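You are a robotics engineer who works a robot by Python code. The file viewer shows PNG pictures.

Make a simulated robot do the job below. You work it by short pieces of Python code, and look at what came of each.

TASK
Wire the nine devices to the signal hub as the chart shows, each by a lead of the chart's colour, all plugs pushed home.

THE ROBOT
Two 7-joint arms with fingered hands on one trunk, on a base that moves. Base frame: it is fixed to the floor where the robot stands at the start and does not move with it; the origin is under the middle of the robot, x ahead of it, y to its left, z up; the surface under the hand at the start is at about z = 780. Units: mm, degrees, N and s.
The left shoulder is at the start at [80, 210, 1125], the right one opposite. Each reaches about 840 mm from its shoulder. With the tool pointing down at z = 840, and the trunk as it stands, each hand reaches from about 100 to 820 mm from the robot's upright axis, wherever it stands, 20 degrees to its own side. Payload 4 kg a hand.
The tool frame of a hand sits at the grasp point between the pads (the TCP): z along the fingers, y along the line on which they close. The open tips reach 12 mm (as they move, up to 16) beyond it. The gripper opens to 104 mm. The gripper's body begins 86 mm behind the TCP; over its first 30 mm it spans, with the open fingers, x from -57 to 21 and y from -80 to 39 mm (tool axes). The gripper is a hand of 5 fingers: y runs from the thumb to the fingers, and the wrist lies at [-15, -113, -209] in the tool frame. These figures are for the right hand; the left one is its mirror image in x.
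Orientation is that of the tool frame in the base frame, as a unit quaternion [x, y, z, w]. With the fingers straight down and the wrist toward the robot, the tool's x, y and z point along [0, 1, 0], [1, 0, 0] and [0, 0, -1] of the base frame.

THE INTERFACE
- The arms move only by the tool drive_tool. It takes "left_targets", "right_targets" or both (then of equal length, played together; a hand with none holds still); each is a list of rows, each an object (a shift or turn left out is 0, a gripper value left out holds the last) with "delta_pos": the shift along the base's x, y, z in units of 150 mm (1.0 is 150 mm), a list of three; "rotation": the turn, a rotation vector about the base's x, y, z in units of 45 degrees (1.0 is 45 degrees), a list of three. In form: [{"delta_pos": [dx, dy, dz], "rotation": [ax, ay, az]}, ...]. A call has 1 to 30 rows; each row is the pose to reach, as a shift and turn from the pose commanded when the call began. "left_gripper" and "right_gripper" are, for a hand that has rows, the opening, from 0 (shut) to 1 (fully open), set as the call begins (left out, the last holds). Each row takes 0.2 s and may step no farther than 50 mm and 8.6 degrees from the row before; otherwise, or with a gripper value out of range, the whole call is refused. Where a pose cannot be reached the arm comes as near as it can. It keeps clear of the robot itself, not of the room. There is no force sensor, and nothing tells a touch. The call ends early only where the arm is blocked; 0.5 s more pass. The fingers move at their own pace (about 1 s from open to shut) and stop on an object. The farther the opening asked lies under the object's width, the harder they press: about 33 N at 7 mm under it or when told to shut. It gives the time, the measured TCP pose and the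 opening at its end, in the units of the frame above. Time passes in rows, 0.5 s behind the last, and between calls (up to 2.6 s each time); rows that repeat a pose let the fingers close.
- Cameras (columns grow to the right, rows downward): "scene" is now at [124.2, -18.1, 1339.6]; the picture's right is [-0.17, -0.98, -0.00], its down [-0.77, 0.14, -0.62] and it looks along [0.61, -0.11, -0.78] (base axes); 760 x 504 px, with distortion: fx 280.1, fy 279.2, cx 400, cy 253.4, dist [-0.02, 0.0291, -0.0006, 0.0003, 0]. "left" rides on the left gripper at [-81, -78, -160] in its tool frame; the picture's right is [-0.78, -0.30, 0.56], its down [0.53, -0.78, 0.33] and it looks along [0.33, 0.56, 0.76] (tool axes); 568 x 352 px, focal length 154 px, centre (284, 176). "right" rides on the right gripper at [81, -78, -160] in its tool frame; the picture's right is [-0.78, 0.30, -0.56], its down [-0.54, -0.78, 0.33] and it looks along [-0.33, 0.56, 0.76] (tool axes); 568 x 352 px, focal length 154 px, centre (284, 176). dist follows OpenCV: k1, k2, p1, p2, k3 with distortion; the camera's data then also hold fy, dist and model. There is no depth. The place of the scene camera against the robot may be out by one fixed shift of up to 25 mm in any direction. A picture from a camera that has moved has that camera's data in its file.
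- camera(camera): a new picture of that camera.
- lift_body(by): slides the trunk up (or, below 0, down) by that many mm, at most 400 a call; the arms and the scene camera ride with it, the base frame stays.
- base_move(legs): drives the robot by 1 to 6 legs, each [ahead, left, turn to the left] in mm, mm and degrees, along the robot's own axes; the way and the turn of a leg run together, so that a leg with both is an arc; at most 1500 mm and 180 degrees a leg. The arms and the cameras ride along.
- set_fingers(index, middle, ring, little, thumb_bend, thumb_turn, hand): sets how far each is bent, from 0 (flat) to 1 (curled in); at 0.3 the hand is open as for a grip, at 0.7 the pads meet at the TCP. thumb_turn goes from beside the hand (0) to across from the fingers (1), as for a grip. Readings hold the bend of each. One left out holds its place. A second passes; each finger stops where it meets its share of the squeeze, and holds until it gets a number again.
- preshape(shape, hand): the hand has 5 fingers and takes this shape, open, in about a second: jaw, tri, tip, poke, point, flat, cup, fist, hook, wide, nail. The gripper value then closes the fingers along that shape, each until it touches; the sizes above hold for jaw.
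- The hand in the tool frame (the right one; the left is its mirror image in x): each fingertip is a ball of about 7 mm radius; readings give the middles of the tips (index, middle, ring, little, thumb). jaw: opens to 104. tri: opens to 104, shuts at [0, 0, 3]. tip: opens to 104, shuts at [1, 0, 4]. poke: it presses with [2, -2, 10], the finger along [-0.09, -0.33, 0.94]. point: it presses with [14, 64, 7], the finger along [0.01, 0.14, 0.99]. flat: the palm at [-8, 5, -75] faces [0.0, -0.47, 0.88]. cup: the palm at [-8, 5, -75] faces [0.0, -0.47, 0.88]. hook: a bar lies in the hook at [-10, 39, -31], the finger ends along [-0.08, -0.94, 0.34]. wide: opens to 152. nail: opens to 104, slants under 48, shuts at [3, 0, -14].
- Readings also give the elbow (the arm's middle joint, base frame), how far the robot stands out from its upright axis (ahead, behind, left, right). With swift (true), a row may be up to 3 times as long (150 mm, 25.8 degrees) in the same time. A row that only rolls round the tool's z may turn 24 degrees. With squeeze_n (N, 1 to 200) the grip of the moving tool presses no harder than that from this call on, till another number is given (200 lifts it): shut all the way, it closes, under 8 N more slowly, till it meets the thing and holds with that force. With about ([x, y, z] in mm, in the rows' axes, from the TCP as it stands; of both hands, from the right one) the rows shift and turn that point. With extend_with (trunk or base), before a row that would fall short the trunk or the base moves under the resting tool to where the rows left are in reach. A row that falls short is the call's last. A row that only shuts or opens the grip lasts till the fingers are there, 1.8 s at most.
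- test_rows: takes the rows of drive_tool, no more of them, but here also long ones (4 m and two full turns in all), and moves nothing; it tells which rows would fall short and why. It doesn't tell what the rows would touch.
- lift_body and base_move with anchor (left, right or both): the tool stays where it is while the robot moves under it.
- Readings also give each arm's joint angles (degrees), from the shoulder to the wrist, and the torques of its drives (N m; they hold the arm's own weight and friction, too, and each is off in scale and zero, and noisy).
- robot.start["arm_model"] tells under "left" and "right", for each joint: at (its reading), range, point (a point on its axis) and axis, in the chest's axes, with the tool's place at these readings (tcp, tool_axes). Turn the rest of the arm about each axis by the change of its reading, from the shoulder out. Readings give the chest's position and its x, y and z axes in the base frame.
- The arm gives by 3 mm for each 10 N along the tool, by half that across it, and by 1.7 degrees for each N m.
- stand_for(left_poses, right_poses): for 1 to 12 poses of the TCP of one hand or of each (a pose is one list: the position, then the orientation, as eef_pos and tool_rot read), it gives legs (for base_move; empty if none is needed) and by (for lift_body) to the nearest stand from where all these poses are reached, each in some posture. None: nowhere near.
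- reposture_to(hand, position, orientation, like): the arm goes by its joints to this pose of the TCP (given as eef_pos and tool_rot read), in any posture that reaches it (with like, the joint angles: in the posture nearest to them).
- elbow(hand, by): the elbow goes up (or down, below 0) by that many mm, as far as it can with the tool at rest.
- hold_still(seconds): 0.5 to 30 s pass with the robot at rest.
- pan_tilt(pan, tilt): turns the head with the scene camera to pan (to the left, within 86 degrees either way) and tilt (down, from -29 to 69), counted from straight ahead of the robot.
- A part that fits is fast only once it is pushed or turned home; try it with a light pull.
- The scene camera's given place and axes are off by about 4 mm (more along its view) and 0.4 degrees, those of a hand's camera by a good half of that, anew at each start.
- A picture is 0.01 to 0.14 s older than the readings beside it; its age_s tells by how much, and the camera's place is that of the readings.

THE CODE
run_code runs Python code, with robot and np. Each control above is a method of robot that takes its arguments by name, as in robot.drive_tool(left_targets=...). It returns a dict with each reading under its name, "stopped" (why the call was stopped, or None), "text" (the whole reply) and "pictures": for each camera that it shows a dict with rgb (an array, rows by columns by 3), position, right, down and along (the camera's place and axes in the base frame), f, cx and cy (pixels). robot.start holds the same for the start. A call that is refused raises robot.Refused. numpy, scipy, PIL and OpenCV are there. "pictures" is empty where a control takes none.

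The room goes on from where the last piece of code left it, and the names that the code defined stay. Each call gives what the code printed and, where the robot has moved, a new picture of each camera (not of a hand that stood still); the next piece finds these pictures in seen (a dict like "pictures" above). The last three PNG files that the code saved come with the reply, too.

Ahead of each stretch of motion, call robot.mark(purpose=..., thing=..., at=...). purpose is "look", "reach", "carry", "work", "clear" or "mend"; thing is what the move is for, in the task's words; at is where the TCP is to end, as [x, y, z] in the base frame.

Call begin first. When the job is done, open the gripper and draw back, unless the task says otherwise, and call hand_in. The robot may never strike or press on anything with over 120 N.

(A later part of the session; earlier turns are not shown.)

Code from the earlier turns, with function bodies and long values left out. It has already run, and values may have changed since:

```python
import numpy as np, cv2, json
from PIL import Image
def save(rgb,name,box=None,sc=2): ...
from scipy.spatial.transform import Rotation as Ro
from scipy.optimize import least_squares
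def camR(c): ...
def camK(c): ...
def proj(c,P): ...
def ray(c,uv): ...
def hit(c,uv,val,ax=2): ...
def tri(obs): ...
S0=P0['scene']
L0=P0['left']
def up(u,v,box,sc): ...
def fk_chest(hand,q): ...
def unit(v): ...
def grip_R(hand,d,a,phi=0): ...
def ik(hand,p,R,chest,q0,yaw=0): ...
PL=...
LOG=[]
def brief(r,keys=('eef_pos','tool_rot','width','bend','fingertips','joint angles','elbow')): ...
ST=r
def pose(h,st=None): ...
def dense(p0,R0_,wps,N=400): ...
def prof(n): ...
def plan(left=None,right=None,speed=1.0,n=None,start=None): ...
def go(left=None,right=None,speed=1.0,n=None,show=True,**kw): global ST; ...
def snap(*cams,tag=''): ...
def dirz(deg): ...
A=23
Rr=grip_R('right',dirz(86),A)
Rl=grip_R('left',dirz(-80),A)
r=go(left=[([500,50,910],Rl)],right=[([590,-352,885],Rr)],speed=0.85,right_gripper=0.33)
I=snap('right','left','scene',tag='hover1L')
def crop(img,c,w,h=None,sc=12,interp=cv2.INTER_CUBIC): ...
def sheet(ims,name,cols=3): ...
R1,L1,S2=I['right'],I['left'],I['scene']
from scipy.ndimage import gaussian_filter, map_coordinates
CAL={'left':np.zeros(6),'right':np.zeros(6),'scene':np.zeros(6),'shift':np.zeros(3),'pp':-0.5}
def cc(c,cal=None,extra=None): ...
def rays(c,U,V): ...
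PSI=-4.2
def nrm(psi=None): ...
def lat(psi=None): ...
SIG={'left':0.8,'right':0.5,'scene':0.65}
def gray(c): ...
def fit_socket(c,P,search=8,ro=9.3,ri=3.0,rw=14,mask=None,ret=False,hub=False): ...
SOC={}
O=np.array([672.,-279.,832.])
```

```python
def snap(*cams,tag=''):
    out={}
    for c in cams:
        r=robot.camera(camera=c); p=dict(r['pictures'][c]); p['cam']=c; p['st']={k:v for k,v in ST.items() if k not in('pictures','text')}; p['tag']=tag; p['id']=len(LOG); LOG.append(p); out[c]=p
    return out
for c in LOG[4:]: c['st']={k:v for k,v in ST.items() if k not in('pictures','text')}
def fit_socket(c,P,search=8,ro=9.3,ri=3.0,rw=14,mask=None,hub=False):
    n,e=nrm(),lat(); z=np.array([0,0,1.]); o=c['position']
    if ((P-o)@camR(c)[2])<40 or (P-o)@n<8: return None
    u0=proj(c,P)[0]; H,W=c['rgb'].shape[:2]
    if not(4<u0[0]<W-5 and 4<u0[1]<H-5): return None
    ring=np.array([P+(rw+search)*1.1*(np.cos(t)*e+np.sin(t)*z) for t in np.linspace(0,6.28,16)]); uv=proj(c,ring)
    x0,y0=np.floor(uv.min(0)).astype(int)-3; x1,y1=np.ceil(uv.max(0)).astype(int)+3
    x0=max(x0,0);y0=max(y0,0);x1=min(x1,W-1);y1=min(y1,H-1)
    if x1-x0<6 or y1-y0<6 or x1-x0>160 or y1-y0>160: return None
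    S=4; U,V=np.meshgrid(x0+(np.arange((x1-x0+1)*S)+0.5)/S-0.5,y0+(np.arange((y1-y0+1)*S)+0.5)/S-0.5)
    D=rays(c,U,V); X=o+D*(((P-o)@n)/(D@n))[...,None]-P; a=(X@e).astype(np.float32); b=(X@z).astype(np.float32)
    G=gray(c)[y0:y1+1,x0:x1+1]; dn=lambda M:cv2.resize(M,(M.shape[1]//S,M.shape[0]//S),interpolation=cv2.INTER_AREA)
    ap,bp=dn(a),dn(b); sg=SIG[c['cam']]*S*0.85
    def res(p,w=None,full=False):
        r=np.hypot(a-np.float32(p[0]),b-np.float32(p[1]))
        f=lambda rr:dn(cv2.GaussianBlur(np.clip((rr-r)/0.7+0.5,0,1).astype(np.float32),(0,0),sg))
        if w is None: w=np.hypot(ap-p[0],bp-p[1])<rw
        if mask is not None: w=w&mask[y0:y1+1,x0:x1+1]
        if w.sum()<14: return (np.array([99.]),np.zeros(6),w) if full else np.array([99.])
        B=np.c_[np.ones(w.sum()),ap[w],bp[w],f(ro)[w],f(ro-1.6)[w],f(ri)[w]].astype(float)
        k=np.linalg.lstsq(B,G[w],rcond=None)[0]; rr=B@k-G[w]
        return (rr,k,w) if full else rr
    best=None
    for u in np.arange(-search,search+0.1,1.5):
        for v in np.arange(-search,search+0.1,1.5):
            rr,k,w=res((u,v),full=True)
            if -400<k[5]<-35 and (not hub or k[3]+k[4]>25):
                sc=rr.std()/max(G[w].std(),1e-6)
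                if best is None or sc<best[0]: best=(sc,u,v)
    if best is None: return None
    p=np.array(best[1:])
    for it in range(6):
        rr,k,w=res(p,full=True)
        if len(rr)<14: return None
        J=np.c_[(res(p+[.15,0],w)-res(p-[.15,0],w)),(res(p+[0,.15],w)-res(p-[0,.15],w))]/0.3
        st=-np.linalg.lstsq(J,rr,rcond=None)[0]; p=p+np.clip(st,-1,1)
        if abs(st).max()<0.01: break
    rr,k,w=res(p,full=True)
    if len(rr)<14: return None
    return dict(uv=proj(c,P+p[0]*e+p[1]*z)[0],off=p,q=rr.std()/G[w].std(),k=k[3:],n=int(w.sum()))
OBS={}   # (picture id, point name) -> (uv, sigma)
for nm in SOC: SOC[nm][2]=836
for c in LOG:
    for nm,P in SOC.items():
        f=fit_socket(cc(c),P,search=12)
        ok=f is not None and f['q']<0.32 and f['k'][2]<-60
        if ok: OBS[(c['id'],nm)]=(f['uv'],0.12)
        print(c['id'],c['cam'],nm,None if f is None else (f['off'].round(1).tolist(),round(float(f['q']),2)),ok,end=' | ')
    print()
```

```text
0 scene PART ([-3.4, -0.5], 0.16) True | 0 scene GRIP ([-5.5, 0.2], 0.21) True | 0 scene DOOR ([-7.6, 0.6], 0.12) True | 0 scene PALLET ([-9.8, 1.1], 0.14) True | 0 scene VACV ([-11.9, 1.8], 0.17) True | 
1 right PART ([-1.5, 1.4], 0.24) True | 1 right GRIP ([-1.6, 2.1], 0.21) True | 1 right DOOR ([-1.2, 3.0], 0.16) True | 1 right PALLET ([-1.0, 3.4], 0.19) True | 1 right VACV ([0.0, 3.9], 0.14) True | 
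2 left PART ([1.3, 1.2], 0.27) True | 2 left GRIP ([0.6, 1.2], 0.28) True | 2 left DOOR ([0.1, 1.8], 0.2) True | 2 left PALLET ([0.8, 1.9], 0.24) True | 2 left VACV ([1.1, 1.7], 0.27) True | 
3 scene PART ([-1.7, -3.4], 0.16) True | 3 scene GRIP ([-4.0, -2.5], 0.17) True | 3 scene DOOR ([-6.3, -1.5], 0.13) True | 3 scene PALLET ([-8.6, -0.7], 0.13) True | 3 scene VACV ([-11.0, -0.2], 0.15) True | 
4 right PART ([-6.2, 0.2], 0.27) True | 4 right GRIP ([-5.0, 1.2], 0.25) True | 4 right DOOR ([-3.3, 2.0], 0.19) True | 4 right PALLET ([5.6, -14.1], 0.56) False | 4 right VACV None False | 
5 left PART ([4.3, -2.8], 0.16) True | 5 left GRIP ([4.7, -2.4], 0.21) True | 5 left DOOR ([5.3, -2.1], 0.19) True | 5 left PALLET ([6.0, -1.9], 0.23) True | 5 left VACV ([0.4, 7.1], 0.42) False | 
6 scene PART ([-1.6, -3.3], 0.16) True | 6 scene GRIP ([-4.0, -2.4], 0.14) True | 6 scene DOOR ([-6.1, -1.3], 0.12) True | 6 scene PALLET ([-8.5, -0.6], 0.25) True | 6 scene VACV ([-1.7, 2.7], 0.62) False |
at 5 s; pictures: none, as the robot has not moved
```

```python
DIM=dict(rb=8.0,lb=24.,rc=7.5,lc=12.,rp=2.5,lp=9.,rr0=4.5,rr1=3.,lr=12.,rk=2.2)
def parts(D=None):
    D=D or DIM; h=D['lb']/2
    return [('c',-h-D['lr']-6,-h-D['lr'],D['rk'],D['rk']),('c',-h-D['lr'],-h,D['rr1'],D['rr0']),('c',-h,h,D['rb'],D['rb']),('m',h,h+D['lc'],D['rc'],D['rc']),('p',h+D['lc'],h+D['lc']+D['lp'],D['rp'],D['rp'])]
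TH=np.linspace(0,2*np.pi,24,endpoint=False)
def hulls(c,P,d,D=None):
    d=unit(d); a=unit(np.cross(d,[0,0,1.])); b=np.cross(d,a); circ=np.outer(np.cos(TH),a)+np.outer(np.sin(TH),b); out=[]
    tc=(c['position']-P)@d
    for k,t0,t1,r0,r1 in parts(D):
        uv=proj(c,np.r_[P+t0*d+r0*circ,P+t1*d+r1*circ])
        out.append((max(t0-tc,tc-t1,0),k,uv[cv2.convexHull(uv.astype(np.float32),returnPoints=False)[:,0]]))
    out.sort(key=lambda x:-x[0]); return out
def cover(c,P,d,box,D=None,shift=(0,0),S=3,blur=None):
    x0,y0,x1,y1=box; U,V=np.meshgrid(x0+(np.arange((x1-x0)*S)+0.5)/S-0.5,y0+(np.arange((y1-y0)*S)+0.5)/S-0.5)
    U=U.astype(np.float32);V=V.astype(np.float32)
    M={k:np.zeros(U.shape,np.float32) for k in 'cmp'}
    for _,k,h in hulls(c,P,d,D):
        h=h+shift; E=np.roll(h,-1,0)-h; L=np.linalg.norm(E,axis=1); ok=L>1e-4; h,E,L=h[ok],E[ok],L[ok]
        N=np.c_[E[:,1],-E[:,0]]/L[:,None]; 
        if ((h.mean(0)-h)*N).sum(1).mean()>0: N=-N
        sd=(U[...,None]*N[:,0].astype(np.float32)+V[...,None]*N[:,1].astype(np.float32)-(h*N).sum(1).astype(np.float32)).max(-1)
        al=np.clip(0.5-sd*S,0,1)
        for kk in M: M[kk]=M[kk]*(1-al)+(al if kk==k else 0)
    sg=(blur or SIG[c['cam']])*S*0.85
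    return {k:cv2.resize(cv2.GaussianBlur(m,(0,0),sg),(x1-x0,y1-y0),interpolation=cv2.INTER_AREA) for k,m in M.items()}
def chroma(rgb,col):
    r,g,b=[rgb[...,i].astype(float) for i in range(3)]
    return {'b':b-(r+g)/2,'r':r-(g+b)/2,'y':(r+g)/2-b}[col]
def plugbox(c,P,d,m=4,t0=-22,t1=22):
    a=unit(np.cross(d,[0,0,1.])); b=np.cross(d,a)
    if (P-c['position'])@camR(c)[2]<50: return None
    uv=proj(c,[P+t*d+8*(i*a+j*b) for t in(t0,t1) for i in(-1,1) for j in(-1,1)]); H,W=c['rgb'].shape[:2]
    x0,y0=np.floor(uv.min(0)).astype(int)-m; x1,y1=np.ceil(uv.max(0)).astype(int)+m
    if x0<-m or y0<-m or x1>W+m or y1>H+m: return None
    return max(x0,0),max(y0,0),min(x1,W),min(y1,H)
def plugres(c,P,d,col,box,D=None,shift=(0,0),w=None,full=False):
    x0,y0,x1,y1=box; G=chroma(c['rgb'][y0:y1,x0:x1],col); al=cover(c,P,d,box,D,shift)['c']
    if w is None: w=np.ones(G.shape,bool)
    B=np.c_[np.ones(w.sum()),al[w]]; k=np.linalg.lstsq(B,G[w],rcond=None)[0]; rr=(B@k-G[w])/max(k[1],30)
    return (rr,k,G[w].std()) if full else rr
def plugw(c,P,d,box,shift=(0,0),t0=-19,t1=22,r=14):
    x0,y0,x1,y1=box; a=unit(np.cross(d,[0,0,1.])); b=np.cross(d,a); circ=np.outer(np.cos(TH),a)+np.outer(np.sin(TH),b)
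    uv=proj(c,np.r_[P+t0*d+r*0.6*circ,P+(t0+5)*d+r*circ,P+t1*d+r*circ])+shift-[x0,y0]
    m=np.zeros((y1-y0,x1-x0),np.uint8); cv2.fillConvexPoly(m,cv2.convexHull(np.round(uv).astype(np.int32)),1); return m>0
def find_plug(c,P,d,col,search=8):
    box=plugbox(c,P,d,m=3)
    if box is None: return None
    H,W=c['rgb'].shape[:2]; x0,y0,x1,y1=box; al=cover(c,P,d,box)['c']
    G=cv2.copyMakeBorder(chroma(c['rgb'],col).astype(np.float32),search,search,search,search,cv2.BORDER_REPLICATE)
    m=cv2.matchTemplate(G[y0:y1+2*search,x0:x1+2*search],al,cv2.TM_CCOEFF); j,i=np.unravel_index(m.argmax(),m.shape); sh=np.array([i-search,j-search],float)
    box=(max(x0+int(sh[0]),0),max(y0+int(sh[1]),0),min(x1+int(sh[0]),W),min(y1+int(sh[1]),H)); w=plugw(c,P,d,box,sh)
    if w.sum()<20: return None
    for it in range(5):
        f=lambda s_:plugres(c,P,d,col,box,None,s_,w); rr=f(sh); J=np.c_[f(sh+[.1,0])-rr,f(sh+[0,.1])-rr]/.1
        st=-np.linalg.lstsq(J,rr,rcond=None)[0]; sh=sh+np.clip(st,-1,1)
        if abs(st).max()<0.02: break
    rr,k,sd=plugres(c,P,d,col,box,None,sh,w,True)
    return dict(uv=proj(c,P)[0]+sh,sh=sh,q=rr.std(),k=k[1])
COL=dict(zip('123456789','bryybryyb'))
ZP=797.
PLUG={k:[hit(S0,up(*v,(160,180),3),ZP),86. if k[1]=='L' else -94.] for k,v in PL.items()}
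PLUG['1R']=[np.array([563,-1105,ZP]),-94.];PLUG['7R']=[np.array([362,-1008,ZP]),-94.]
def measure_plugs(c,names=None,search=8,verbose=True):
    k=cc(c)
    for nm in names or sorted(PLUG):
        P,yaw=PLUG[nm]; f=find_plug(k,P,dirz(yaw),COL[nm[0]],search)
        OBS.pop((c['id'],nm),None)
        if f is None: continue
        ok=f['q']<0.11 and f['k']>55
        if ok: OBS[(c['id'],nm)]=(f['uv'],0.2)
        if verbose: print(nm,f['sh'].round(1).tolist(),round(float(f['q']),2),int(f['k']),'' if ok else 'X',end=' | ')
    if verbose: print()
for c in LOG: print(c['id'],c['cam'],end=': '); measure_plugs(c,search=10)
```

```text
0 scene: 1L [0.7, 0.5] 0.12 74 X | 2L [0.9, 0.1] 0.11 76  | 2R [-1.1, 0.5] 0.13 69 X | 3L [1.4, 0.2] 0.11 117 X | 3R [-0.6, 0.4] 0.12 96 X | 4L [1.2, -0.1] 0.11 90  | 4R [-1.9, 0.5] 0.14 92 X | 5L [0.9, 0.5] 0.13 78 X | 5R [-0.8, 0.1] 0.13 61 X | 6L [0.8, 0.1] 0.12 79 X | 6R [-1.0, 0.3] 0.15 63 X | 7L [-0.4, 0.0] 0.13 114 X | 8L [1.9, -0.2] 0.16 122 X | 8R [-1.1, 0.2] 0.15 113 X | 9L [1.4, 0.3] 0.16 68 X | 9R [-0.1, 0.5] 0.14 77 X | 
1 right: 1L [-1.7, -1.9] 0.12 58 X | 1R [6.2, -6.2] 0.09 4 X | 2L [1.7, -0.2] 0.18 65 X | 2R [-8.5, 2.7] 0.02 0 X | 3L [6.4, 2.0] 0.22 103 X | 3R [-3.7, -4.1] 0.14 70 X | 4L [2.7, -1.5] 0.16 80 X | 4R [-4.7, -5.0] 0.14 63 X | 5R [-3.6, -5.3] 0.19 36 X | 6R [-1.4, 8.7] 0.2 13 X | 7L [1.0, -4.8] 0.16 93 X | 7R [-5.0, -5.7] 0.13 62 X | 8R [-1.5, -6.4] 0.16 96 X | 9R [-1.6, -6.6] 0.17 62 X | 
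2 left: 1L [-3.3, 2.1] 0.12 66 X | 2L [-0.4, -0.2] 0.12 62 X | 3L [0.2, -1.1] 0.1 89  | 4L [-1.4, -1.1] 0.1 82  | 5L [-0.4, -1.5] 0.13 60 X | 6L [-0.8, -1.8] 0.12 63 X | 7L [-6.7, -1.7] 0.16 101 X | 8L [0.4, -3.3] 0.13 91 X | 9L [-0.2, -3.4] 0.13 53 X | 
3 scene: 1L [0.5, 0.9] 0.11 73  | 1R [0.7, 0.2] 0.08 51 X | 2L [0.9, 0.8] 0.12 79 X | 2R [-0.6, 0.8] 0.11 63 X | 3L [1.7, 0.7] 0.13 120 X | 3R [-0.4, 0.8] 0.12 94 X | 4L [1.0, 0.3] 0.11 93 X | 4R [-0.7, 0.7] 0.11 85  | 5L [1.3, 1.1] 0.15 81 X | 5R [-0.5, 0.6] 0.11 60 X | 6L [0.7, 0.9] 0.13 81 X | 6R [-0.6, 0.8] 0.12 61 X | 7L [-0.7, 1.0] 0.11 116 X | 7R [0.0, 0.7] 0.12 81 X | 8R [-1.0, 1.1] 0.14 113 X | 9R [-0.1, 1.0] 0.13 77 X | 
4 right: 1L [-3.3, -1.9] 0.15 72 X | 2L [5.8, -0.1] 0.24 80 X | 2R [-2.5, -2.2] 0.02 0 X | 3R [-3.1, 12.7] 0.03 1 X | 4L [8.1, -4.7] 0.26 110 X | 
5 left: 1L [-8.4, 2.3] 0.15 68 X | 2L [-2.0, 0.0] 0.14 78 X | 3L [0.6, -1.1] 0.13 72 X | 4L [-5.1, -1.8] 0.16 110 X | 5L [10.4, -2.7] 0.22 5 X | 6L [-1.8, -3.5] 0.16 77 X | 8L [6.1, -10.2] 0.54 18 X | 
6 scene: 1L [0.4, 0.9] 0.1 72  | 1R [0.9, 0.0] 0.09 50 X | 2L [0.8, 0.8] 0.11 86 X | 2R [5.9, -2.8] 0.22 6 X | 3L [14.6, -5.3] 0.31 37 X | 3R [-10.2, 5.6] 0.19 37 X | 4L [0.8, 0.3] 0.11 115 X | 4R [-0.7, 0.7] 0.11 88  | 5L [1.6, 1.1] 0.13 44 X | 5R [-8.9, 5.3] 0.24 9 X | 6L [0.7, 0.9] 0.13 87 X | 6R [-5.5, -5.0] 0.06 3 X | 7L [-0.7, 1.0] 0.12 121 X | 7R [-0.1, 0.7] 0.12 81 X | 8R [-1.1, 1.1] 0.13 115 X | 9R [-0.3, 1.2] 0.13 58 X |
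at 5 s; pictures: none, as the robot has not moved
```

```python
CSIG={'left':1.1,'right':1.0,'scene':1.0}
def plugres(c,P,d,col,box,D=None,shift=(0,0),w=None,full=False,blur=None):
    x0,y0,x1,y1=box; G=chroma(c['rgb'][y0:y1,x0:x1],col); al=cover(c,P,d,box,D,shift,blur=blur or CSIG[c['cam']])['c']
    if w is None: w=np.ones(G.shape,bool)
    B=np.c_[np.ones(w.sum()),al[w]]; k=np.linalg.lstsq(B,G[w],rcond=None)[0]; rr=(B@k-G[w])/max(k[1],30)
    return (rr,k,G[w].std()) if full else rr
views=[(4,'4L'),(4,'2L'),(4,'1L'),(5,'4L'),(5,'1L'),(5,'2L'),(1,'7L'),(1,'9R'),(0,'8L'),(0,'9L'),(0,'6L')]
VV=[]
for i,nm in views:
    k=cc(LOG[i]);P,yaw=PLUG[nm]; f=find_plug(k,P,dirz(yaw),COL[nm[0]],10); Q=hit(k,f['uv'],ZP); box=plugbox(k,Q,dirz(yaw),m=4); VV.append((k,Q,yaw,COL[nm[0]],box,plugw(k,Q,dirz(yaw),box,t0=-26)))
def F(x):
    D=dict(DIM); D.update(rb=x[0],lb=x[1],rr0=x[2],rr1=x[3],rc=x[0]-0.5); bl=dict(zip(('left','right','scene'),x[4:7])); o=[]
    for j,(k,Q,yaw,col,box,w) in enumerate(VV):
        p=x[7+3*j:10+3*j]; o.append(plugres(k,Q+[p[0],p[1],0],dirz(yaw+p[2]),col,box,D,w=w,blur=bl[k['cam']]))
    return np.concatenate(o)
def numjac(F,x,h):
    f0=F(x); h=np.broadcast_to(h,x.shape); return f0,np.array([(F(x+np.eye(len(x))[i]*h[i])-f0)/h[i] for i in range(len(x))]).T
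def gn(F,x,h,it=6,clip=None,lam=1e-6):
    x=np.array(x,float)
    for _ in range(it):
        f,J=numjac(F,x,h); H=J.T@J; st=-np.linalg.solve(H+lam*np.diag(np.diag(H))+1e-9*np.eye(len(x)),J.T@f)
        if clip is not None: st=st/max(1,np.max(np.abs(st)/clip))
        x=x+st
        if np.max(np.abs(st)/np.broadcast_to(h,x.shape))<0.1: break
    return x,F(x),np.linalg.inv(H+1e-9*np.eye(len(x)))
x,f,C=gn(F,np.r_[8,24,4.5,3,1.1,1,1,np.zeros(3*len(VV))],np.r_[[.1]*4,[.03]*3,[.15,.15,.5]*len(VV)],it=6,clip=3)
print(x[:7],f.std()); print(x[7:].reshape(-1,3))
ims=[]
for k,Q,yaw,col,box,w in VV[:6]:
    G=chroma(k['rgb'][box[1]:box[3],box[0]:box[2]],col); ims.append(cv2.resize(np.clip(G*1.5,0,255).astype(np.uint8),None,fx=10,fy=10,interpolation=cv2.INTER_NEAREST)[...,None].repeat(3,2))
sheet(ims,'a.png',3)
```

```text
[ 6.06 21.03  3.78  1.16  1.6   1.64  1.88] 0.06299535704008512
[[-0.17  1.81  1.28]
 [ 0.19  2.2   0.03]
 [-0.02  0.31  0.24]
 [-0.05 -0.66 -0.18]
 [ 0.08 -2.47 -1.14]
 [-0.03  0.1  -0.65]
 [-0.09  0.83  1.61]
 [ 0.07 -0.22  2.47]
 [ 0.01  1.27  2.33]
 [-0.01  0.95  2.06]
 [ 0.18  0.42 -2.01]]
at 5 s; pictures: a.png
```

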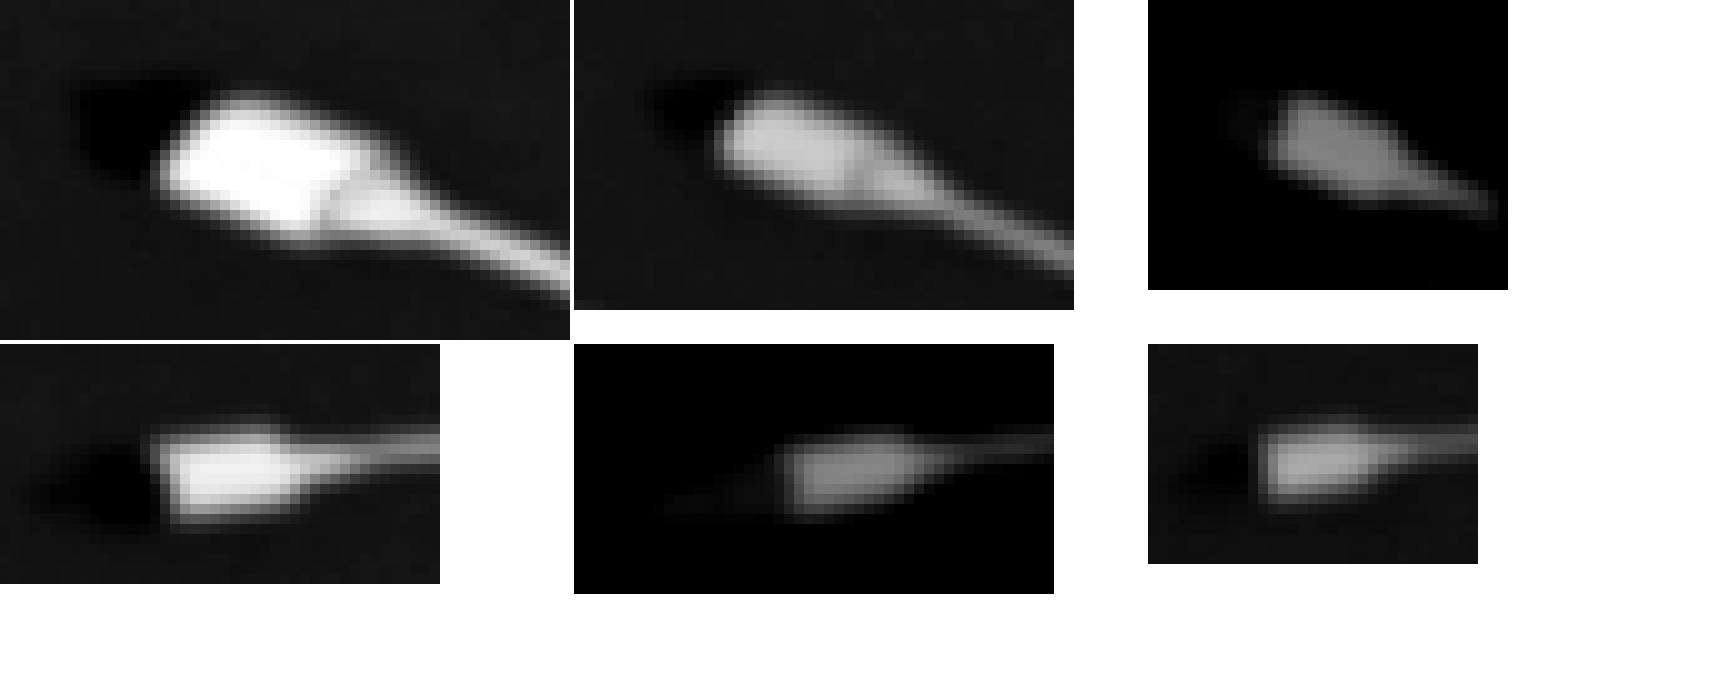

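```python
def overlay(c,P,d,D=None,w=50,h=34,sc=16,socs=(),ctr=None,gain=1.0,draw=True,pts=()):
    u=proj(c,P+8*unit(d))[0] if ctr is None else ctr
    im,(x0,y0)=crop(c['rgb'],u,w,h,sc,cv2.INTER_LANCZOS4); im=np.clip(im*gain,0,255).astype(np.uint8).copy(); T=lambda uv:np.round(((uv-[x0,y0]+0.5)*sc-0.5)*16).astype(np.int32)
    if draw and P is not None:
        for _,k,hh in hulls(c,P,d,D)[:]:
            cv2.polylines(im,[T(hh)],True,{'c':(0,255,0),'m':(255,0,255),'p':(255,0,0)}[k],1,cv2.LINE_AA,4)
    for Sx in socs:
        for rr in(9.3,3): cv2.polylines(im,[T(proj(c,Sx+rr*(np.outer(np.cos(TH),lat())+np.outer(np.sin(TH),[0,0,1.]))))],True,(0,255,255),1,cv2.LINE_AA,4)
    for q in pts:
        t=T(proj(c,q))[0]; cv2.circle(im,(int(t[0]),int(t[1])),64,(255,128,0),1,cv2.LINE_AA,4)
    return im
DIM.update(rb=7.,lb=21.,rc=6.7,lc=12.,rp=2.3,lp=10.,rr0=4.,rr1=2.8,lr=11,rk=2.)
sheet([overlay(k,Q+[p[0],p[1],0],dirz(yaw+p[2])) for (k,Q,yaw,col,box,w),p in zip(VV[:8],x[7:].reshape(-1,3))],'a.png',2)
```

```text
at 5 s; pictures: none, as the robot has not moved
```

View /workdir/runs/start0/a.png

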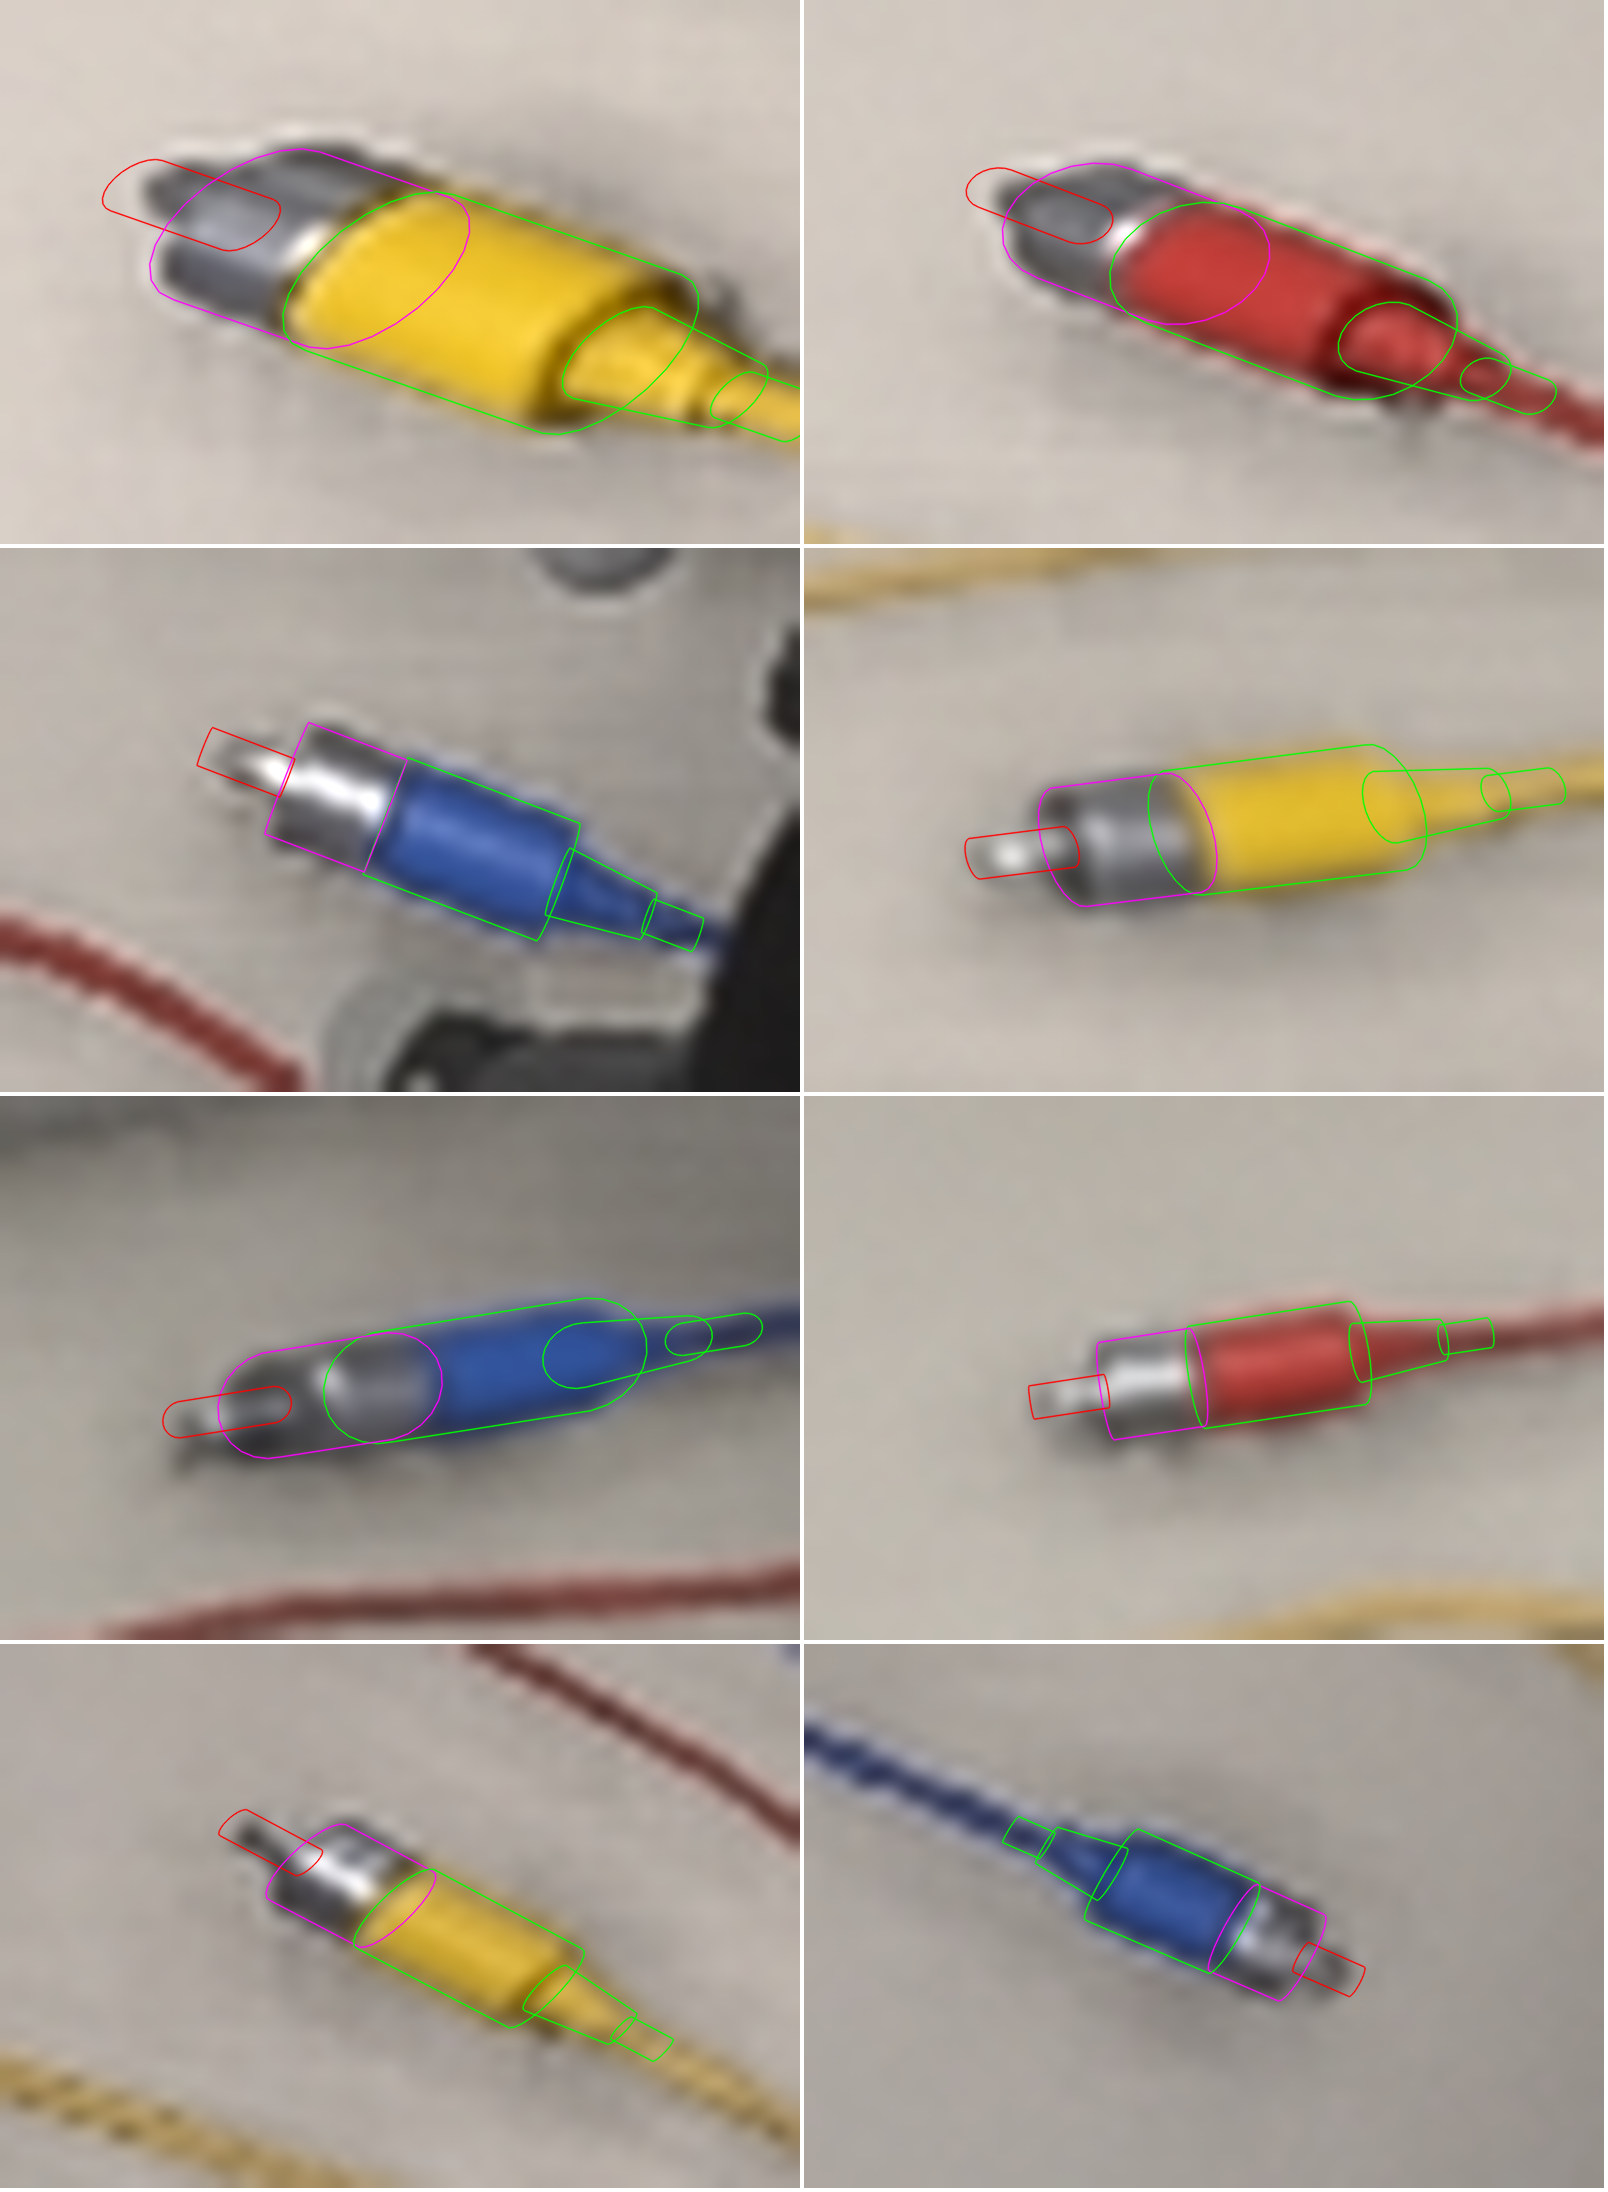

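```python
DIM.update(rb=7.,lb=21.,rc=6.7,lc=12.,rp=2.1,lp=8.,rr0=4.,rr1=2.6,lr=10,rk=2.)
CSIG.update(left=1.45,right=1.45,scene=1.6)
def measure_plugs(c,names=None,search=8,verbose=True):
    k=cc(c)
    for nm in names or sorted(PLUG):
        P,yaw=PLUG[nm]; f=find_plug(k,P,dirz(yaw),COL[nm[0]],search)
        OBS.pop((c['id'],nm),None)
        if f is None: continue
        ok=f['q']<0.085 and f['k']>55
        if ok: OBS[(c['id'],nm)]=(f['uv'],0.22)
        if verbose: print(nm,f['sh'].round(1).tolist(),round(float(f['q']),2),'' if ok else 'X',end=' | ')
    if verbose: print()
for c in LOG: measure_plugs(c,search=10,verbose=False)
for k in [(1,'5R'),(6,'3L'),(6,'5L'),(5,'3L'),(5,'6L'),(2,'5L'),(6,'PALLET')]: OBS.pop(k,None)
from scipy.sparse import lil_matrix
DEV=['PART','GRIP','DOOR','PALLET','VACV','LIGHT','HEIGHT','STOP','VACS']
GEO=dict(x0=672.,psi=-4.2,zs=836.,zp=797.,hx=0.,zl=836.,zu=880.)
SPOS={nm:float((SOC[nm]-np.array([672,-279,0]))@lat()) for nm in SOC}
def socpos(nm,G=None,sp=None):
    G=G or GEO; sp=sp or SPOS; P=np.array([G['x0'],-279.,0])+lat(G['psi'])*sp[nm]
    if nm in DEV: P[2]=G['zs']
    else: P=P+nrm(G['psi'])*G['hx']; P[2]=G['zl'] if int(nm[1])>5 else G['zu']
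    return P
PTS={}  # extra free points
def BA(verbose=True,pn=(0.35,0.06),pp_free=True,ids=None):
    global PSI,ZP
    obs=[(k,v) for k,v in OBS.items() if ids is None or k[0] in ids]
    pid=sorted({k[0] for k,_ in obs}); names=sorted({k[1] for k,_ in obs})
    sn=[n for n in names if n in SPOS]; pl=[n for n in names if n in PLUG]; fr=[n for n in names if n in PTS]; gk=list(GEO)
    x0=np.r_[CAL['left'],CAL['right'],CAL['scene'],CAL['shift'],CAL['pp'],[GEO[k] for k in gk],[SPOS[n] for n in sn],np.ravel([PLUG[n][0][:2] for n in pl]),np.ravel([PTS[n] for n in fr]),np.ravel([LOG[i].get('fix',np.zeros(6)) for i in pid])]
    o1=22;o2=o1+len(gk);o3=o2+len(sn);o4=o3+2*len(pl);o5=o4+3*len(fr)
    byp={i:[(k[1],v) for k,v in obs if k[0]==i] for i in pid}; G0=dict(GEO)
    def un(x):
        cal=dict(left=x[:6],right=x[6:12],scene=x[12:18],shift=x[18:21],pp=x[21]); G=dict(zip(gk,x[o1:o2])); sp=dict(zip(sn,x[o2:o3]))
        X={n:socpos(n,G,sp) for n in sn}; X.update({n:np.r_[x[o3+2*j:o3+2*j+2],G['zp']] for j,n in enumerate(pl)}); X.update({n:x[o4+3*j:o4+3*j+3] for j,n in enumerate(fr)})
        return cal,G,sp,X,x[o5:].reshape(-1,6)
    def rp(i,cal,X,ex):
        k=cc(LOG[i],cal,ex); r=(proj(k,[X[n] for n,_ in byp[i]])-np.array([v[0] for _,v in byp[i]]))/np.array([v[1] for _,v in byp[i]])[:,None]
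        m=np.linalg.norm(r,axis=1)[:,None]; return (r/(1+(m/3)**2)**0.25).ravel()
    def F(x):
        cal,G,sp,X,ex=un(x); o=[rp(i,cal,X,ex[j]) for j,i in enumerate(pid)]
        o+=[x[:6]/[1.5,1.5,2,.17,.17,.17],x[6:12]/[1.5,1.5,2,.17,.17,.17],x[12:18]/[3,3,5,.3,.3,.3],x[18:21]/12,[(x[21]+0.5)/(0.5 if pp_free else 0.001)],(ex/np.repeat(pn,3)).ravel(),[(G[k]-G0[k])/30 for k in gk]]
        return np.concatenate(o)
    nr=len(F(x0)); Sp=lil_matrix((nr,len(x0)),dtype=int); r0=0
    for j,i in enumerate(pid):
        for n,_ in byp[i]:
            Sp[r0:r0+2,:o2]=1; Sp[r0:r0+2,o5+6*j:o5+6*j+6]=1
            if n in sn: Sp[r0:r0+2,o2+sn.index(n)]=1
            if n in pl: a=o3+2*pl.index(n); Sp[r0:r0+2,a:a+2]=1
            if n in fr: a=o4+3*fr.index(n); Sp[r0:r0+2,a:a+3]=1
            r0+=2
    for j in range(22): Sp[r0+j,j]=1
    for j in range(6*len(pid)): Sp[r0+22+j,o5+j]=1
    for j in range(len(gk)): Sp[r0+22+6*len(pid)+j,o1+j]=1
    from scipy.optimize._numdiff import approx_derivative, group_columns
    Sp=Sp.tocsr(); grp=group_columns(Sp); x=x0.copy()
    for it in range(12):
        J=approx_derivative(F,x,method='2-point',abs_step=1e-4,sparsity=(Sp,grp)).toarray(); f=F(x); H=J.T@J+1e-7*np.eye(len(x)); st=-np.linalg.solve(H,J.T@f); x=x+st
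        if abs(st).max()<0.01: break
    sd=np.sqrt(np.diag(np.linalg.inv(H))); cal,G,sp,X,ex=un(x)
    CAL.update(cal); GEO.update(G); SPOS.update(sp); PSI=G['psi']; ZP=G['zp']
    for n in PLUG: PLUG[n][0][2]=ZP
    for n in pl: PLUG[n][0]=X[n].copy()
    for n in fr: PTS[n]=X[n].copy()
    for j,i in enumerate(pid): LOG[i]['fix']=ex[j].copy()
    if verbose:
        print('rms',F(x)[:r0].std(),'n',r0//2)
        for k,a in (('left',0),('right',6),('scene',12)): print(k,x[a:a+6],'+-',sd[a:a+6])
        print('shift',x[18:21],sd[18:21],'pp',x[21].round(2),sd[21].round(2)); print({k:(round(float(G[k]),2),round(float(sd[o1+j]),2)) for j,k in enumerate(gk)}); print({k:round(float(v),1) for k,v in SPOS.items()})
        if verbose>1:
            for j,i in enumerate(pid): print(i,LOG[i]['cam'],len(byp[i]),ex[j],rp(i,cal,X,ex[j]).std().round(2))
BA(2)
for c in LOG: measure_plugs(c,search=3,verbose=False)
for k in [(1,'5R'),(6,'3L'),(6,'5L'),(5,'3L'),(5,'6L'),(2,'5L')]: OBS.pop(k,None)
BA(2); print({k:v[0] for k,v in PLUG.items()})
```

```text
rms 0.5322276868035948 n 94
left [ 0.12  0.66  2.39 -0.02 -0.01  0.08] +- [1.16 1.11 1.38 0.11 0.1  0.1 ]
right [-0.79  0.87 -0.02  0.18  0.12 -0.01] +- [1.07 1.1  1.32 0.11 0.09 0.1 ]
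scene [-1.39 -1.54  6.33  0.33  0.15 -0.03] +- [1.6  2.46 3.07 0.1  0.1  0.09]
shift [ 8.76  1.88 -6.48] [2.27 2.16 3.81] pp -0.76 0.19
{'x0': (676.74, 1.54), 'psi': (-3.89, 0.12), 'zs': (827.34, 1.35), 'zp': (789.6, 1.44), 'hx': (0.0, 30.0), 'zl': (836.0, 30.0), 'zu': (880.0, 30.0)}
{'PART': 169.0, 'GRIP': 84.2, 'DOOR': -0.7, 'PALLET': -85.6, 'VACV': -170.4}
0 scene 21 [-0.08  0.01 -0.02  0.01 -0.01  0.02] 0.25
1 right 15 [ 0.08  0.25  0.01  0.06 -0.01  0.02] 0.26
2 left 13 [-0.12 -0.03  0.18 -0.03  0.02  0.03] 0.65
3 scene 21 [-0.01  0.04  0.03 -0.    0.01 -0.01] 0.33
4 right 4 [-0.12 -0.2  -0.01 -0.03  0.03 -0.02] 0.4
5 left 7 [ 0.12  0.07 -0.1   0.02 -0.02 -0.02] 1.37
6 scene 13 [ 0.07 -0.07  0.02  0.01  0.   -0.01] 0.38
rms 0.3642531657354823 n 97
left [ 0.23  0.4   1.97 -0.01 -0.03  0.12] +- [1.1  1.09 1.34 0.09 0.09 0.09]
right [-0.43  1.07  0.32  0.14  0.1   0.01] +- [1.03 1.08 1.3  0.11 0.09 0.09]
scene [-1.57 -1.69  6.76  0.36  0.16  0.01] +- [1.6  2.45 3.06 0.1  0.1  0.09]
shift [ 8.87  1.09 -5.86] [2.22 2.09 3.79] pp -0.79 0.18
{'x0': (677.1, 1.51), 'psi': (-3.85, 0.11), 'zs': (827.15, 1.28), 'zp': (790.0, 1.32), 'hx': (0.0, 30.0), 'zl': (836.0, 30.0), 'zu': (880.0, 30.0)}
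{'PART': 168.4, 'GRIP': 83.6, 'DOOR': -1.3, 'PALLET': -86.2, 'VACV': -171.1}
0 scene 21 [-0.09  0.01 -0.02  0.02 -0.01  0.01] 0.24
1 right 15 [ 0.08  0.27 -0.06  0.07 -0.    0.02] 0.29
2 left 13 [-0.09 -0.08  0.29 -0.03  0.04  0.04] 0.62
3 scene 21 [-0.01  0.04  0.02 -0.01  0.01 -0.01] 0.3
4 right 6 [-0.11 -0.21  0.07 -0.05  0.02 -0.02] 0.39
5 left 8 [ 0.11  0.1  -0.23  0.03 -0.05 -0.02] 0.27
6 scene 13 [ 0.08 -0.07  0.04  0.    0.01 -0.01] 0.37
{'1L': array([ 615.82, -351.23,  790.  ]), '2L': array([601.12, -52.25, 790.  ]), '2R': array([ 551.18, -783.46,  790.  ]), '3L': array([566.27,  90.23, 790.  ]), '3R': array([ 519.83, -640.19,  790.  ]), '4L': array([ 513.49, -134.26,  790.  ]), '4R': array([ 463.69, -864.74,  790.  ]), '5L': array([496.44, 103.92, 790.  ]), '5R': array([ 446.16, -627.68,  790.  ]), '6L': array([468.39,  24.6 , 790.  ]), '6R': array([ 416.63, -705.49,  790.  ]), '7L': array([ 404.89, -256.4 ,  790.  ]), '8L': array([385.3 , 345.98, 790.  ]), '8R': array([ 367.78, -384.87,  790.  ]), '9L': array([354.19, 262.52, 790.  ]), '9R': array([ 330.51, -470.25,  790.  ]), '1R': array([  565.86, -1085.18,   790.  ]), '7R': array([ 369.42, -988.27,  790.  ])}
at 5 s; pictures: none, as the robot has not moved
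```

```python
def hitplane(c,uv,P,n):
    d=ray(c,uv);o=c['position'];return o+d*((P-o)@n)/(d@n)
pr,Rr_=pose('right'); kL=cc(LOG[5]); kR=cc(LOG[4]); kS=cc(LOG[6])
for nm,uv,xt in [('tip',(1255,450),1),('DIPpin',(1305,385),9),('PIPpin',(1410,280),12),('DIPback',(1270,385),3),('PIPback',(1375,265),5)]:
    Q=hitplane(kL,up(*uv,(280,0),5),pr+Rr_[:,0]*xt,Rr_[:,0]); print(nm,Rr_.T@(Q-pr))
for nm,uv,xt in [('tip',(676,603),1),('DIP',(676,570),9),('PIP',(678,520),12),('PIPback',(663,515),5),('MCPback',(695,455),15),('thumbtip',(728,665),0),('thumbIP',(738,640),8),('thumbMCP',(768,595),8)]:
    Q=hitplane(kS,up(*uv,(250,100),5),pr+Rr_[:,0]*xt,Rr_[:,0]); print('S',nm,Rr_.T@(Q-pr))
ft=[pr+Rr_@np.array(t) for t in ST['right_fingertips']]
def balls(k,ctr,w,h,sc,ft,gain=1.3):
    im,(x0,y0)=crop(k['rgb'],ctr,w,h,sc,cv2.INTER_LANCZOS4); im=np.clip(im*gain,0,255).astype(np.uint8).copy()
    for P in ft:
        d=unit(P-k['position']); a=unit(np.cross(d,[0,0,1.])); b=np.cross(d,a); uv=proj(k,P+7*(np.outer(np.cos(TH),a)+np.outer(np.sin(TH),b)))
        cv2.polylines(im,[np.round(((uv-[x0,y0]+0.5)*sc-0.5)*16).astype(np.int32)],True,(0,255,0),1,cv2.LINE_AA,4)
    return im
sheet([balls(kR,(295,200),90,100,7,ft),balls(kL,(535,80),90,100,7,ft),balls(kS,(395,210),63,70,10,ft)],'b.png',3)
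```

```text
tip [ 1.   26.05  4.25]
DIPpin [  9.    30.18 -11.4 ]
PIPpin [ 12.    36.68 -34.76]
DIPback [ 3.   39.71 -7.9 ]
PIPback [  5.    50.35 -34.61]
S tip [ 1.   25.98  0.96]
S DIP [  9.    25.3  -19.14]
S PIP [ 12.    33.55 -43.05]
S PIPback [  5.    55.4  -33.67]
S MCPback [ 15.    34.27 -78.47]
S thumbtip [ -0.   -27.09   3.09]
S thumbIP [  8.   -35.7  -17.66]
S thumbMCP [  8.   -43.26 -47.95]
at 5 s; pictures: b.png
```

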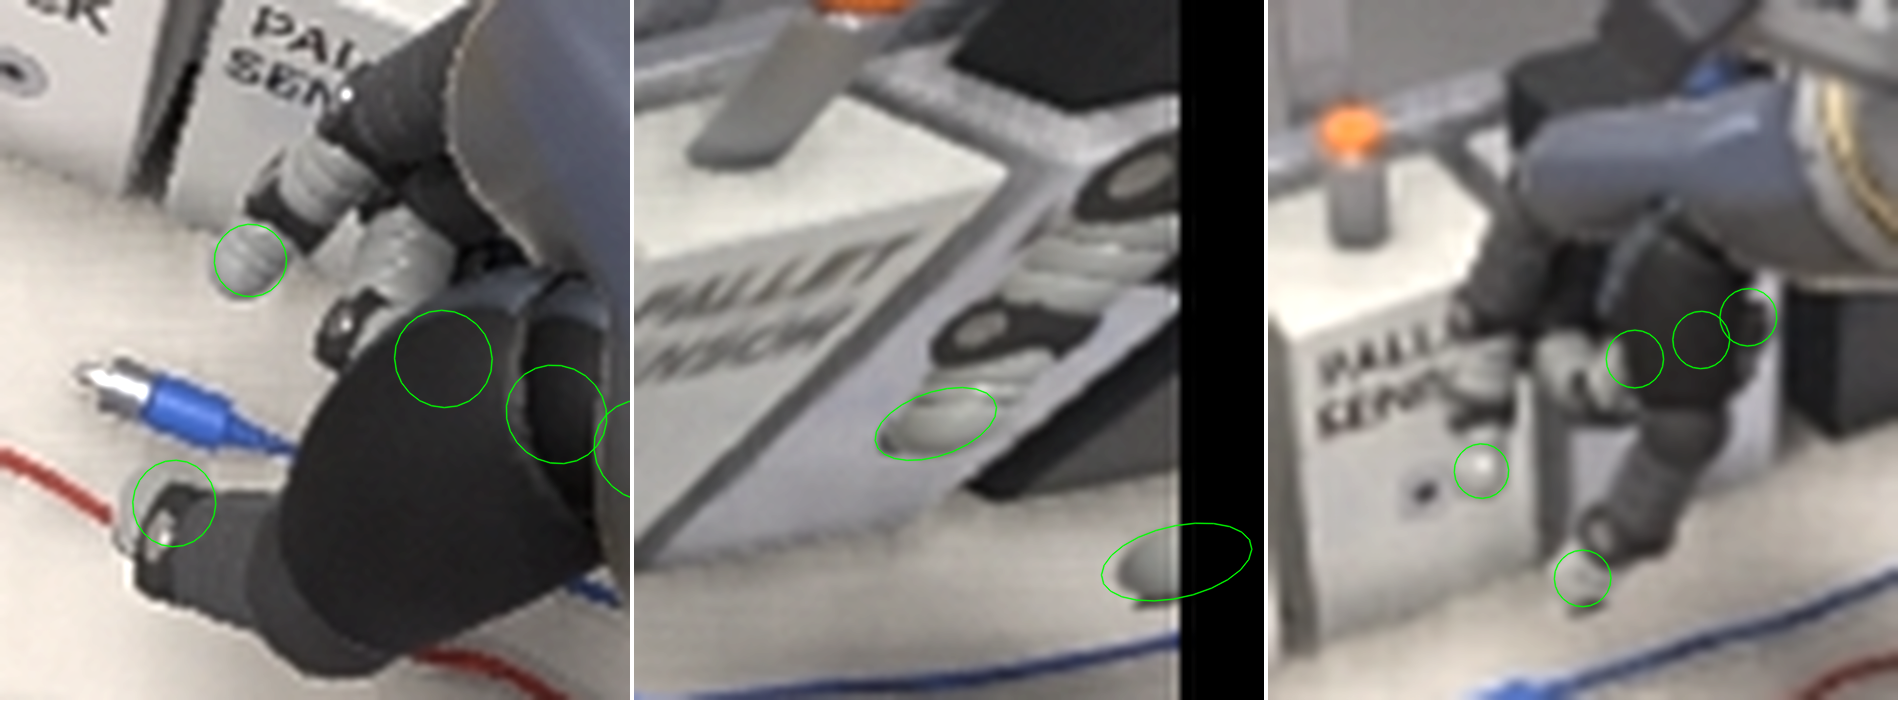

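```python
PC={'right':np.array([1.,0,4.]),'left':np.array([-1.,0,4.])}
def fit_yaw(nm,cs):
    P,yaw=PLUG[nm]; V=[]
    for c in cs:
        k=cc(c); box=plugbox(k,P,dirz(yaw),m=4,t0=-28); V.append((k,box,plugw(k,P,dirz(yaw),box,t0=-28)))
    F=lambda x:np.concatenate([plugres(k,P+[x[0],x[1],0],dirz(yaw+x[2]),COL[nm[0]],box,w=w) for k,box,w in V])
    x,f,C=gn(F,np.zeros(3),np.array([.15,.15,.5]),clip=3); return P+[x[0],x[1],0],yaw+x[2],f.std()
for cs in ([LOG[4]],[LOG[5]],[LOG[4],LOG[5]]): print(fit_yaw('1L',cs))
P,yaw,_=fit_yaw('1L',[LOG[4],LOG[5]])
Rg=grip_R('right',dirz(yaw),A); pg=P-Rg@PC['right']+[0,0,0.5]
print(pg)
robot.mark(purpose='reach',thing='left plug of the blue lead nearest the devices',at=pg.tolist())
r=go(right=[(pg+[-3,0,35],Rg),(pg,Rg)],speed=0.4,right_gripper=0.25)
print(r['right_fingertips'],r['right_joint torques'])
I=snap('right','left','scene',tag='at1L')
pr,Rr_=pose('right'); ft=[pr+Rr_@np.array(ST['right_fingertips'][i]) for i in(0,4)]; print(ft)
sheet([overlay(cc(I[c]),P,dirz(yaw),w=64,h=56,sc=9,pts=ft,gain=1.2) for c in('right','left','scene')],'c.png',3)
```

```text
(array([ 615.67, -351.68,  790.  ]), np.float64(85.92118611737169), np.float64(0.04902206479790103))
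(array([ 615.93, -351.41,  790.  ]), np.float64(85.406063301471), np.float64(0.07551143889228697))
(array([ 615.79, -351.54,  790.  ]), np.float64(85.57561844354167), np.float64(0.0656205834728339))
[ 615.6  -354.01  793.79]
rows 8 t 7.3 stopped None chest [3.8, -0.8, 1125.8]
  right [ 613.5 -353.   795. ] err [-2.1   1.01  1.21] [ 0.2   0.07 -0.03] w 25.1 q [53.4, 49.9, -49.1, 62.6, 60.7, -63.2, -2.6] el [202.0, -397.0, 922.1]
[[-0.3, 19.8, 4.0], [-8.5, -4.8, -47.3], [-25.0, -6.6, -54.4], [-34.9, -8.7, -62.5], [0.4, -21.1, 2.4]] [-0.06, 12.87, 3.43, 4.72, 0.62, 0.84, 0.07]
[array([ 633.34, -353.24,  791.18]), array([ 592.56, -350.05,  792.98])]
at 7 s; pictures: scene, right, c.png
```

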